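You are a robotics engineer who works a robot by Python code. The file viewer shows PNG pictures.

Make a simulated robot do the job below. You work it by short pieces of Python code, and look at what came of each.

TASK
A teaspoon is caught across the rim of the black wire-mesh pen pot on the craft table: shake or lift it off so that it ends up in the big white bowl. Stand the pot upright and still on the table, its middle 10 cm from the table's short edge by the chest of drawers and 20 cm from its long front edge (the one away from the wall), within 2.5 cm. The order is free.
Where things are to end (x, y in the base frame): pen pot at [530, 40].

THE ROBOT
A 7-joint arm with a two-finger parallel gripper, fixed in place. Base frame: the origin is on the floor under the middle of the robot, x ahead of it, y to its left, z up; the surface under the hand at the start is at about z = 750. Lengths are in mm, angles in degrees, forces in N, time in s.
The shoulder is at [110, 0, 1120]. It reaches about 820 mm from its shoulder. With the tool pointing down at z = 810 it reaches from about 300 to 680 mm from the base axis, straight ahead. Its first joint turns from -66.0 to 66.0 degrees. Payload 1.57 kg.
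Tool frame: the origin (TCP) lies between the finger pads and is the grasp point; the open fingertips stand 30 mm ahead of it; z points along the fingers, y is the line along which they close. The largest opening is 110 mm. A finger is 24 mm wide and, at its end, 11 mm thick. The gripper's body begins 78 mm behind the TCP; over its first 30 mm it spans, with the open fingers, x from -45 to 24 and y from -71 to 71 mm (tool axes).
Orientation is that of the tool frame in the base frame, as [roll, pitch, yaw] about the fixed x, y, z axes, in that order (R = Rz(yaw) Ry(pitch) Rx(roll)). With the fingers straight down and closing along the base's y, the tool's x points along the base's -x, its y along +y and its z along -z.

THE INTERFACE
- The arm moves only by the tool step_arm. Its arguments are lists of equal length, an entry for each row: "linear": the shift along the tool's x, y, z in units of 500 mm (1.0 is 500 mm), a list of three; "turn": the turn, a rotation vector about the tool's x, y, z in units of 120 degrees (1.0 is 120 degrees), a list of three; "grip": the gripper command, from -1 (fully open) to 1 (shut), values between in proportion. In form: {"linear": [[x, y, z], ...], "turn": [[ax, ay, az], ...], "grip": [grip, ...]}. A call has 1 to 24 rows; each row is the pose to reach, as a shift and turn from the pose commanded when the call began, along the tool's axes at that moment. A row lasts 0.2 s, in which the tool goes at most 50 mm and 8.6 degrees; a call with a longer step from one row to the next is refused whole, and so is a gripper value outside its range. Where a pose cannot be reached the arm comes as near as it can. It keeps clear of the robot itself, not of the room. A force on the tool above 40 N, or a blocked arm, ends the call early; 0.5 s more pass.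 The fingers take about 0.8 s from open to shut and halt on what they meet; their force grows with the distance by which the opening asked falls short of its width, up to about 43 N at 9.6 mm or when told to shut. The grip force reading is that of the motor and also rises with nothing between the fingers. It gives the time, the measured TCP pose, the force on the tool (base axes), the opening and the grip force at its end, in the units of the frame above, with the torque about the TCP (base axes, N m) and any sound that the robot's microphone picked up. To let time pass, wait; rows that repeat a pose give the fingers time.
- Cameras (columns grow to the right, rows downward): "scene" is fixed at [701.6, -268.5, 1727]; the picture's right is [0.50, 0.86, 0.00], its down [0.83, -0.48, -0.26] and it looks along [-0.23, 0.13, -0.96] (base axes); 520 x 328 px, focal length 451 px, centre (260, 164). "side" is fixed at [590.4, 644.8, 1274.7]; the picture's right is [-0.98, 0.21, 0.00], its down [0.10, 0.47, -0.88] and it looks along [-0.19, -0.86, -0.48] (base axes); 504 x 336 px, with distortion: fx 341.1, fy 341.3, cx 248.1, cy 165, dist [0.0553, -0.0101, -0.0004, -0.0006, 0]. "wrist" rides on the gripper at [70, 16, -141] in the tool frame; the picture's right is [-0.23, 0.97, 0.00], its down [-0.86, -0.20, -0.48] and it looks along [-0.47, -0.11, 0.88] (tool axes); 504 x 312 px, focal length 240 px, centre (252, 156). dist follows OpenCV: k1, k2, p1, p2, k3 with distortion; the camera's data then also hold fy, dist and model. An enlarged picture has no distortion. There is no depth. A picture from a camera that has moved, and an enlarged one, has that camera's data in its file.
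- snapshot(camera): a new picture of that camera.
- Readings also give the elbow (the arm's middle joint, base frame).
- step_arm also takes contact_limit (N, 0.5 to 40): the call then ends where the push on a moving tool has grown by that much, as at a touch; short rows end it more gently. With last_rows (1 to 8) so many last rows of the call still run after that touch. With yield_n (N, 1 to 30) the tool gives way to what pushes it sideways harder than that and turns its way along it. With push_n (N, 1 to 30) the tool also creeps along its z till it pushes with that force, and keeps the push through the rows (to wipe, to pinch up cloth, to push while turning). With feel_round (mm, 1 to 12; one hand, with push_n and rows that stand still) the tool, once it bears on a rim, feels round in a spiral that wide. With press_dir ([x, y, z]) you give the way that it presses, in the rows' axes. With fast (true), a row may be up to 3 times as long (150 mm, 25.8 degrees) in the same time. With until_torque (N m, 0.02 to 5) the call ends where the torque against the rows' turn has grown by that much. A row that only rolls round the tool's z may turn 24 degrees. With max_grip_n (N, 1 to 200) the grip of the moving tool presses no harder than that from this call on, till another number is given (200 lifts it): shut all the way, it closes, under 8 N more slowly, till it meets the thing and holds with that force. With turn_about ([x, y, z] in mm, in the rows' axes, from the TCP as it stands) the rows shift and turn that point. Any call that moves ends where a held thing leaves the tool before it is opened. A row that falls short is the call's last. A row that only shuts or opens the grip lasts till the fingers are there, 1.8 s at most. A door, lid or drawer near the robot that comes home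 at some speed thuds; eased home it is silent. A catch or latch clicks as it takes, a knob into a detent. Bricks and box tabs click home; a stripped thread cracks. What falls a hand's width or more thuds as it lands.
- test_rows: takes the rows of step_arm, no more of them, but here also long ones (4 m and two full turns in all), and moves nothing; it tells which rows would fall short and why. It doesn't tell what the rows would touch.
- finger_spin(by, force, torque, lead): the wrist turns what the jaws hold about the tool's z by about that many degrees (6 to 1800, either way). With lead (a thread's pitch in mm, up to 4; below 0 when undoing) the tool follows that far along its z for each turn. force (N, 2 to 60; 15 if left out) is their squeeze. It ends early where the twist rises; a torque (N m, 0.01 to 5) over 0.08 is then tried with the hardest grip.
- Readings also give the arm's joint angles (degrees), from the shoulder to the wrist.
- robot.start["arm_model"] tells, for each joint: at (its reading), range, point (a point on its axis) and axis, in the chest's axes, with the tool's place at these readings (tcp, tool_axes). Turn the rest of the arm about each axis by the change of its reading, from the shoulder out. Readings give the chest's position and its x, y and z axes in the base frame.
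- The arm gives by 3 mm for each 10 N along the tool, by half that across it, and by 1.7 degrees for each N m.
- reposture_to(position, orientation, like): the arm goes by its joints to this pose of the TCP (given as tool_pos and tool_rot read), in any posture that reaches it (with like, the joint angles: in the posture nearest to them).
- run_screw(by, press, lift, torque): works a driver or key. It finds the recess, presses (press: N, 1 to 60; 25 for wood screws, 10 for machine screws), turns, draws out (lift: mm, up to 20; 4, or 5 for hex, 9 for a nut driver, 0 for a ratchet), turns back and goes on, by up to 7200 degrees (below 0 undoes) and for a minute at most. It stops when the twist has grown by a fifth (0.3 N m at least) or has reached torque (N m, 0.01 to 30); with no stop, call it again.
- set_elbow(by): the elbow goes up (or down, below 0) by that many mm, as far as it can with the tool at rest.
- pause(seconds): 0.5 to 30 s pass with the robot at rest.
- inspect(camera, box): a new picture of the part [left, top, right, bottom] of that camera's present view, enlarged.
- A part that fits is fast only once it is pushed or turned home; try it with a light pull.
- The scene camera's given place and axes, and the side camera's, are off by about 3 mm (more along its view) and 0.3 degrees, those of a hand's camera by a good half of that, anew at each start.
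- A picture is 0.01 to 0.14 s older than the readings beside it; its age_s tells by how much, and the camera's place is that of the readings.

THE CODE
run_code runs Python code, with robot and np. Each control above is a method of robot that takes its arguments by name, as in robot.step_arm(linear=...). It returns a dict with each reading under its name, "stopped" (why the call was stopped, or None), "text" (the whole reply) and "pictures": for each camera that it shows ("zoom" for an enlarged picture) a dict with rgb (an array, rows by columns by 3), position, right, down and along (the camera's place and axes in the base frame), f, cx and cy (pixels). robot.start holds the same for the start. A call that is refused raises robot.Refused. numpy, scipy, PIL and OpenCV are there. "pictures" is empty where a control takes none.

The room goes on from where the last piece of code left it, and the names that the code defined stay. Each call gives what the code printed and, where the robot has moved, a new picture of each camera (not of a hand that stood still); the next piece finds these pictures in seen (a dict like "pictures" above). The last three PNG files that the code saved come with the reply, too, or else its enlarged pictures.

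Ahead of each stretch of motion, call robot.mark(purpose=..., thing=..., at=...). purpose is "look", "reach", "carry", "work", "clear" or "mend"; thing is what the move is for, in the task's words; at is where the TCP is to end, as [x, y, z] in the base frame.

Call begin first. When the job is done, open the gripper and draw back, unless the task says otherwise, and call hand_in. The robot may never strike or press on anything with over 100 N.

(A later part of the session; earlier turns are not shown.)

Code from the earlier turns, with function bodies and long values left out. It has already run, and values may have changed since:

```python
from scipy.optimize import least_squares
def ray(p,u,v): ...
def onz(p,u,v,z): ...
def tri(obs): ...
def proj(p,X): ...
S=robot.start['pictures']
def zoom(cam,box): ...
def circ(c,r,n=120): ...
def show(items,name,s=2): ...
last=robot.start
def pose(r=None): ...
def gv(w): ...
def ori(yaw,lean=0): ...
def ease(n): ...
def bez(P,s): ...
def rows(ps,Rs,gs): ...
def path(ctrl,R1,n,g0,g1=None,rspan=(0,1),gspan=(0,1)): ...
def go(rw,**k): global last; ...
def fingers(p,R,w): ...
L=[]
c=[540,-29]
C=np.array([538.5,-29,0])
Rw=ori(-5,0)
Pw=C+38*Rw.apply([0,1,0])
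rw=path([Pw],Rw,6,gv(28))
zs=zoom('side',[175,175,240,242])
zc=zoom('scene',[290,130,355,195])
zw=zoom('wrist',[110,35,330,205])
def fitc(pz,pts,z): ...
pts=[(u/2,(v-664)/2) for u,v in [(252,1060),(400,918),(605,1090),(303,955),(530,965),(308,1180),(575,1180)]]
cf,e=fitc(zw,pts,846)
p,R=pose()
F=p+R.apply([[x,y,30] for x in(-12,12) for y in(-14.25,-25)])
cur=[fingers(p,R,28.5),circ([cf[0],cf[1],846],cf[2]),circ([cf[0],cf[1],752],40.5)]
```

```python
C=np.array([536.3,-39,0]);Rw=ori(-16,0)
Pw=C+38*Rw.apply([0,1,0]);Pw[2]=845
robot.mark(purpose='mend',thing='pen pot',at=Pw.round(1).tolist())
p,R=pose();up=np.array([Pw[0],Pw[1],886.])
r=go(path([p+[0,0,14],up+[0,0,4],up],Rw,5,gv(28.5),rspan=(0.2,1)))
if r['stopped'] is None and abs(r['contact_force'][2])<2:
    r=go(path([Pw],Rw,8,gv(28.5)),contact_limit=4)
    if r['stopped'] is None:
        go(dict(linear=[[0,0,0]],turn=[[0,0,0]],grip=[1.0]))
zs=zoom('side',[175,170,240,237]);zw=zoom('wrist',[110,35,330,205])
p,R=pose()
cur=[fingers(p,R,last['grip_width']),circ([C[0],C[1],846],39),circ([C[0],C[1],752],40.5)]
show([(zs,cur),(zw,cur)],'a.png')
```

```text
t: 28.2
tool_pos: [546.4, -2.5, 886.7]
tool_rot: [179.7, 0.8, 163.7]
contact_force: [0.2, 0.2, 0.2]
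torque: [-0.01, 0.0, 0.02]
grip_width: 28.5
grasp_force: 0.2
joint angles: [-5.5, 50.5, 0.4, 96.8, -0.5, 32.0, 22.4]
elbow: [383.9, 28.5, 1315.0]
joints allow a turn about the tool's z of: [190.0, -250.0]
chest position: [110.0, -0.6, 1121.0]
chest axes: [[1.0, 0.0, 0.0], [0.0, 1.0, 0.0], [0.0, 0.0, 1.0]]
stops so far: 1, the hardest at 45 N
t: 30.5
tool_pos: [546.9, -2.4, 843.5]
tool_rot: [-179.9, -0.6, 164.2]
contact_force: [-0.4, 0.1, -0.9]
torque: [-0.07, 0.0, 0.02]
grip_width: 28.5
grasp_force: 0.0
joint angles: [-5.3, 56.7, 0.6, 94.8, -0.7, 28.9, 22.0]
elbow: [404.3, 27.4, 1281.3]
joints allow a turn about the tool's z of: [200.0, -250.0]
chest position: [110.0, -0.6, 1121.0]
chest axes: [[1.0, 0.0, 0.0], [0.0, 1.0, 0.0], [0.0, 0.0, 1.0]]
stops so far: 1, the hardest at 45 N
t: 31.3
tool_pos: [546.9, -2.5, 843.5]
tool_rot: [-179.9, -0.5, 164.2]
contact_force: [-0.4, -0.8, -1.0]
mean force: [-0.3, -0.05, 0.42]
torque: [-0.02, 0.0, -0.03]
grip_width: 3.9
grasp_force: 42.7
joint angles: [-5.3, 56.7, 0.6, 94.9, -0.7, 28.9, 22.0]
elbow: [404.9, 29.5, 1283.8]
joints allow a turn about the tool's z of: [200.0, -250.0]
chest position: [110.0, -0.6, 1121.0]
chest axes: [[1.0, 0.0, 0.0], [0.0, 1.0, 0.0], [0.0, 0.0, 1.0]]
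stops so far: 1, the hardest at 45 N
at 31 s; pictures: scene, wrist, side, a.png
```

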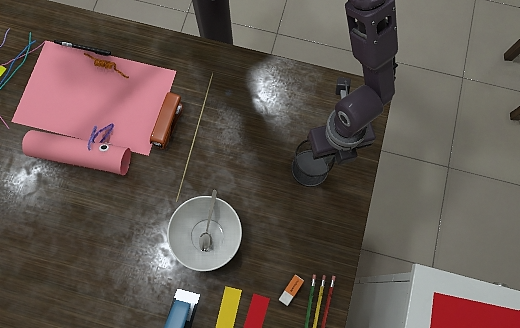

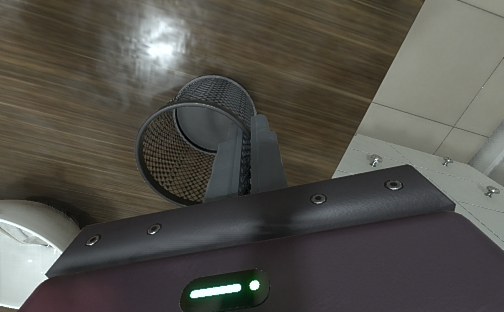

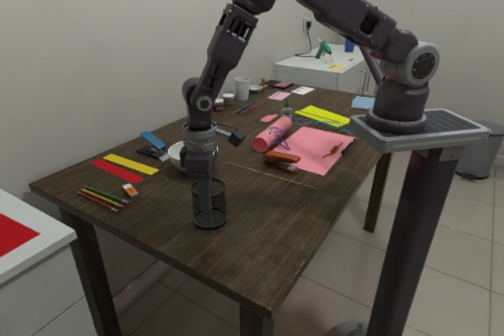

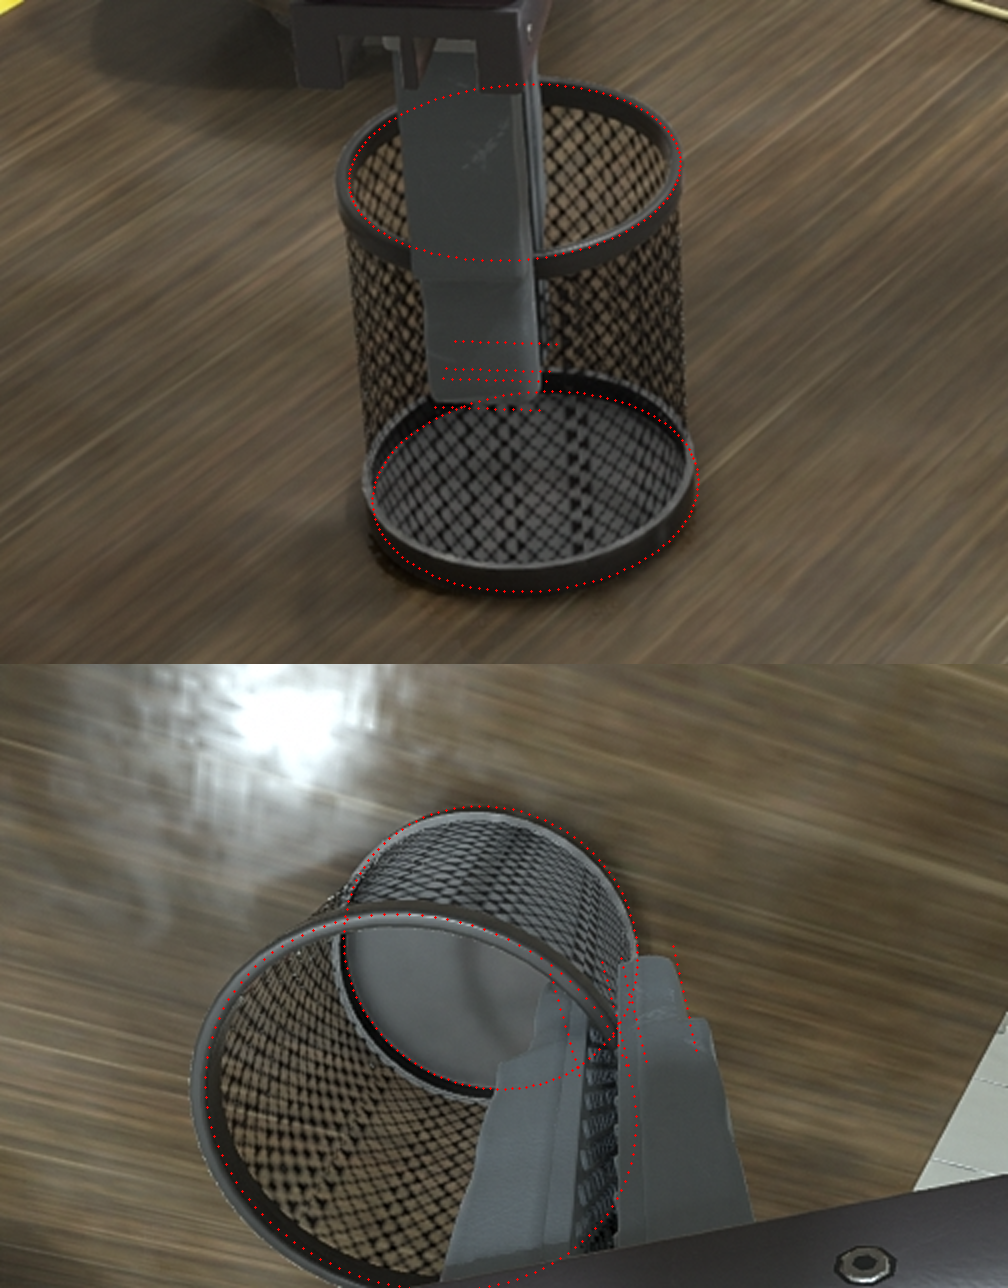

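```python
p,R=pose()
T=p+np.array([530-536.7,36+39.5,0])
robot.mark(purpose='carry',thing='pen pot',at=T.round(1).tolist())
r=go(path([p+[0,0,24],T+[0,0,26],T+[0,0,8]],R,9,1))
z0=zoom('side',[180,185,255,260])
if r['stopped'] is None and r['grip_width']>2:
    p,_=pose();e=T+[0,0,-5]
    go(rows([p+(e-p)*s for s in (0.25,0.45,0.6,0.74,0.87,1)],[R]*6,[1]*6),contact_limit=3.0)
zs=zoom('side',[180,185,255,260]);zw=zoom('wrist',[110,35,330,205])
p,R=pose()
cur=[circ([530,36,846],39),circ([530,36,752],40.5)]
show([(zs,cur),(zw,cur)],'a.png')
```

```text
t: 33.4
tool_pos: [540.5, 73.1, 852.2]
tool_rot: [179.9, -0.6, 164.3]
contact_force: [0.8, 0.6, -0.4]
torque: [0.06, -0.05, -0.05]
grip_width: 3.9
grasp_force: 43.6
joint angles: [-16.0, 55.6, -0.6, 94.9, 1.5, 29.8, 30.1]
elbow: [392.5, 80.6, 1288.4]
joints allow a turn about the tool's z of: [190.0, -260.0]
chest position: [110.0, -0.6, 1121.0]
chest axes: [[1.0, 0.0, 0.0], [0.0, 1.0, 0.0], [0.0, 0.0, 1.0]]
stops so far: 1, the hardest at 45 N
t: 35.0
tool_pos: [539.2, 73.6, 844.2]
tool_rot: [180.0, -0.4, 164.2]
contact_force: [-0.3, -0.1, 0.6]
torque: [-0.04, -0.01, -0.02]
grip_width: 3.9
grasp_force: 43.0
joint angles: [-16.0, 56.7, -0.6, 94.7, 1.5, 28.9, 30.0]
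elbow: [395.7, 79.7, 1281.7]
joints allow a turn about the tool's z of: [190.0, -260.0]
chest position: [110.0, -0.6, 1121.0]
chest axes: [[1.0, 0.0, 0.0], [0.0, 1.0, 0.0], [0.0, 0.0, 1.0]]
stops so far: 1, the hardest at 45 N
stopped in row 5: the force on the tool changed by as much as was asked; the commanded pose now lies on the row's line, as far along as the tool got
at 35 s; pictures: scene, wrist, side, a.png
```

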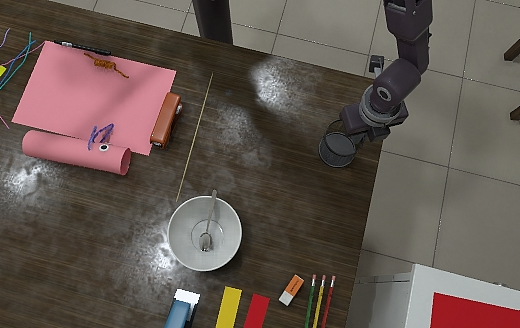

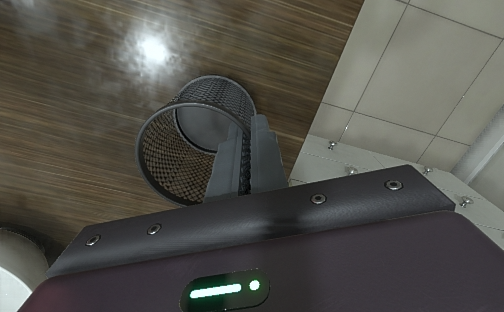

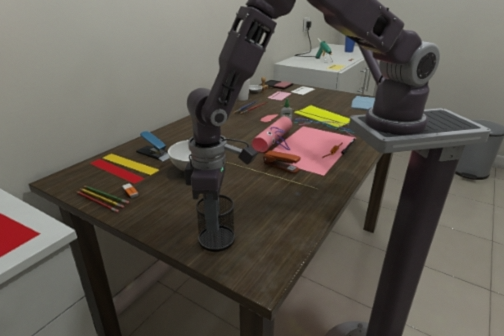

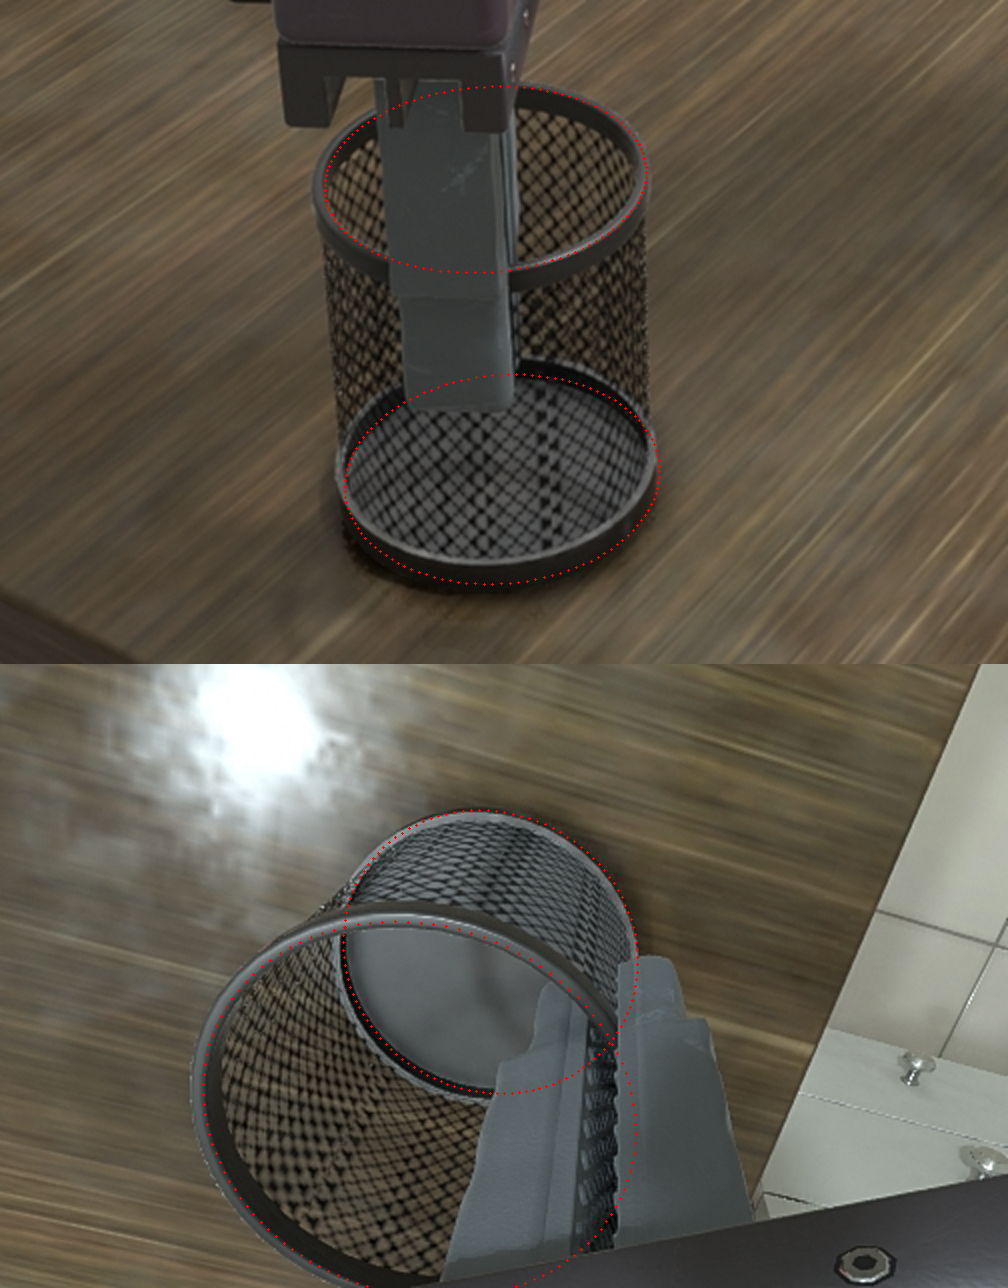

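```python
p,R=pose();E=np.array([490,70,1000.])
robot.mark(purpose='clear',thing='pen pot',at=E.tolist())
go(dict(linear=[[0,0,0]],turn=[[0,0,0]],grip=[gv(30)]))
go(path([p+[0,0,75],p+[0,0,130],E],R,9,gv(30),-1,gspan=(0.4,1)))
zs=zoom('side',[180,185,255,260]);zc=zoom('scene',[300,112,390,185]);zb=zoom('scene',[155,180,255,280])
cur=[circ([530,36,846],39),circ([530,36,752],40.5)]
show([(zs,cur),(zc,cur)],'a.png')
now=robot.snapshot(camera='scene')['pictures']['scene']
show([(S['scene'],[]),(now,[]),(zb,[])],'b.png')
print([float(n@(np.array([530,36])-c)) for c,n in L])
```

```text
t: 35.7
tool_pos: [539.2, 73.6, 844.3]
tool_rot: [180.0, -0.4, 164.2]
contact_force: [0.4, 0.3, 0.3]
mean force: [-0.35, 0.02, 0.28]
torque: [0.0, -0.01, 0.01]
grip_width: 30.2
grasp_force: 0.0
joint angles: [-16.0, 56.7, -0.6, 94.7, 1.5, 28.9, 30.0]
elbow: [395.7, 79.7, 1281.7]
joints allow a turn about the tool's z of: [190.0, -260.0]
chest position: [110.0, -0.6, 1121.0]
chest axes: [[1.0, 0.0, 0.0], [0.0, 1.0, 0.0], [0.0, 0.0, 1.0]]
stops so far: 1, the hardest at 45 N
t: 38.0
tool_pos: [489.8, 69.2, 999.1]
tool_rot: [-179.9, -0.2, 164.1]
contact_force: [0.6, 0.5, -0.7]
torque: [0.0, 0.0, 0.01]
grip_width: 110.1
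grasp_force: 0.0
joint angles: [-18.9, 31.3, -2.4, 104.9, 1.8, 44.1, 31.3]
elbow: [298.0, 65.1, 1394.3]
joints allow a turn about the tool's z of: [190.0, -270.0]
chest position: [110.0, -0.6, 1121.0]
chest axes: [[1.0, 0.0, 0.0], [0.0, 1.0, 0.0], [0.0, 0.0, 1.0]]
stops so far: 1, the hardest at 45 N
[95.18577913315063, 199.06985364198925]
at 38 s; pictures: scene, wrist, side, a.png, b.png
```

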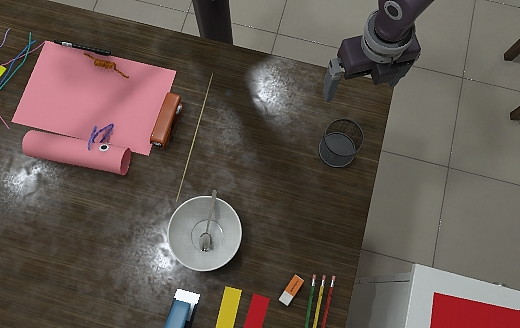

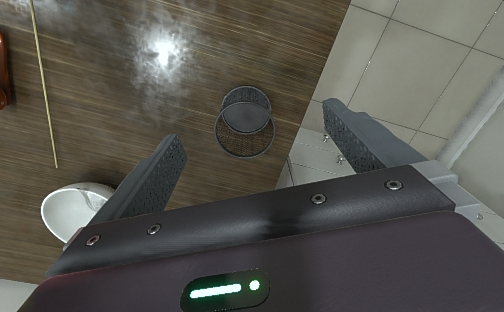

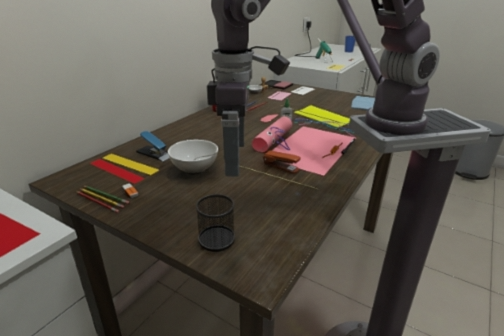

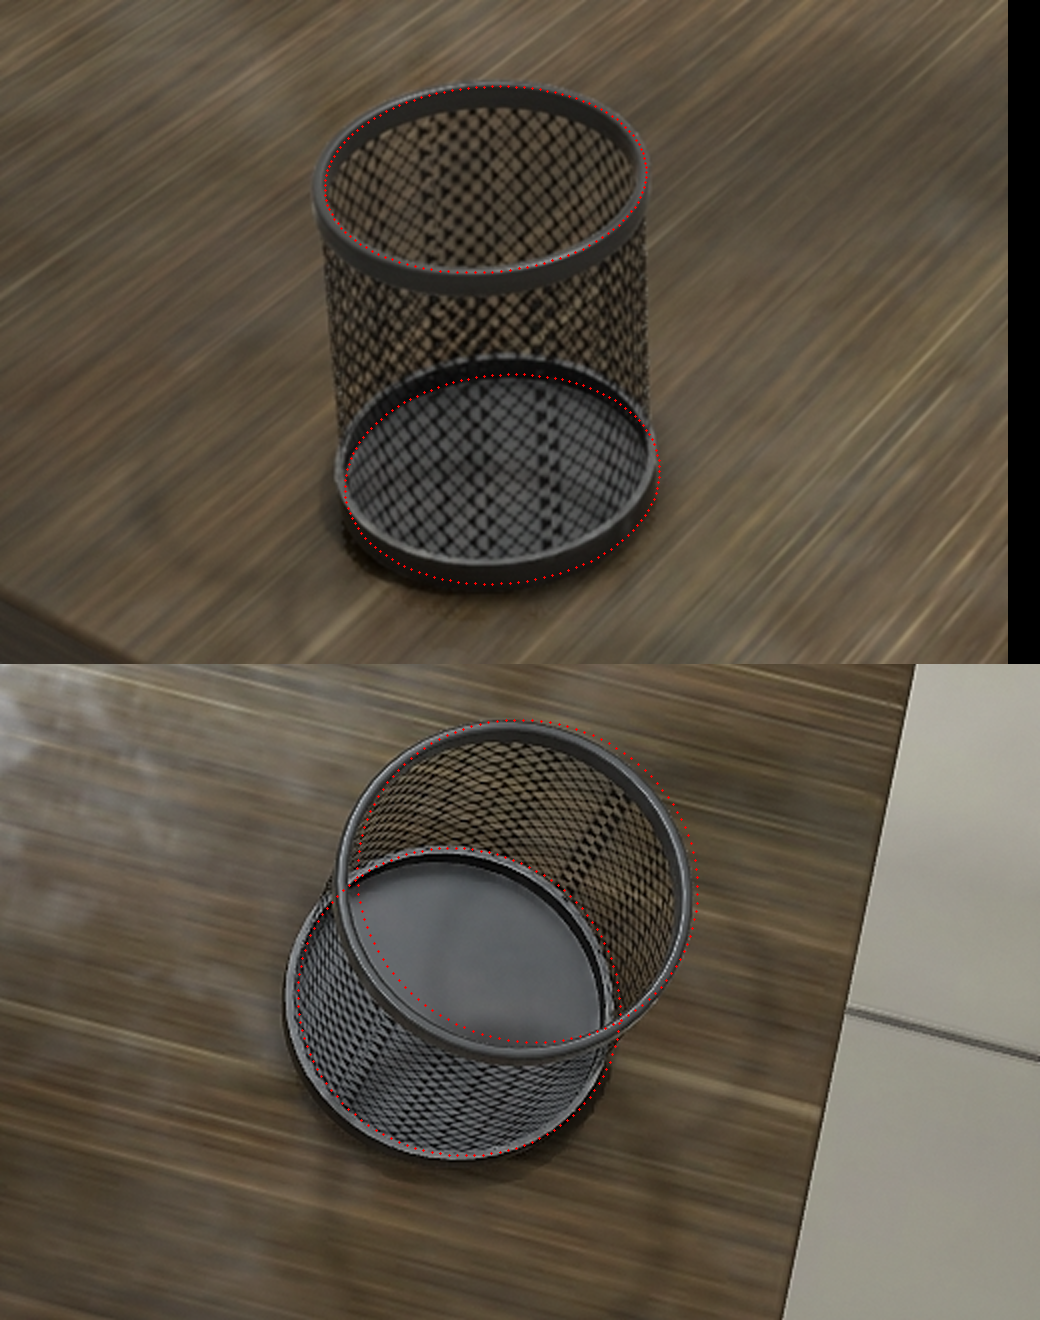

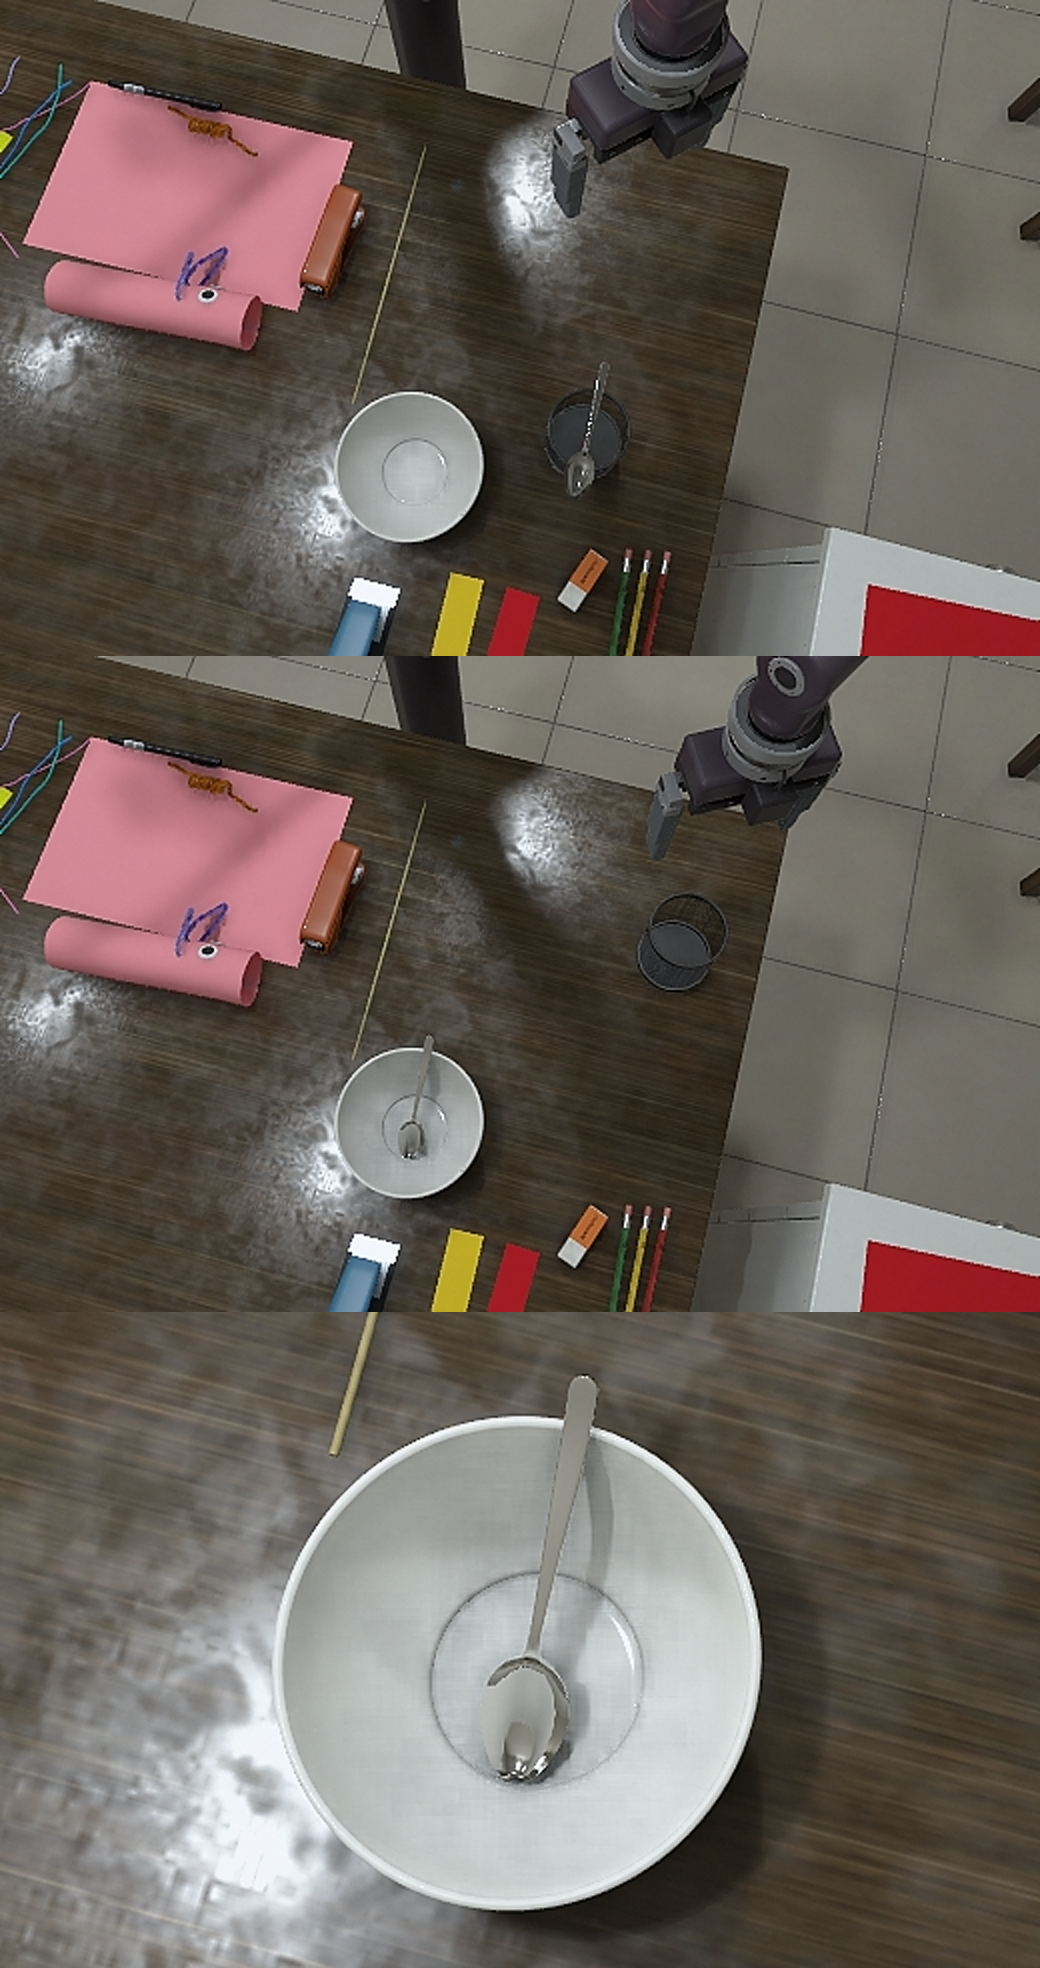

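Request:
hand_in()

```text
Handed in.
```

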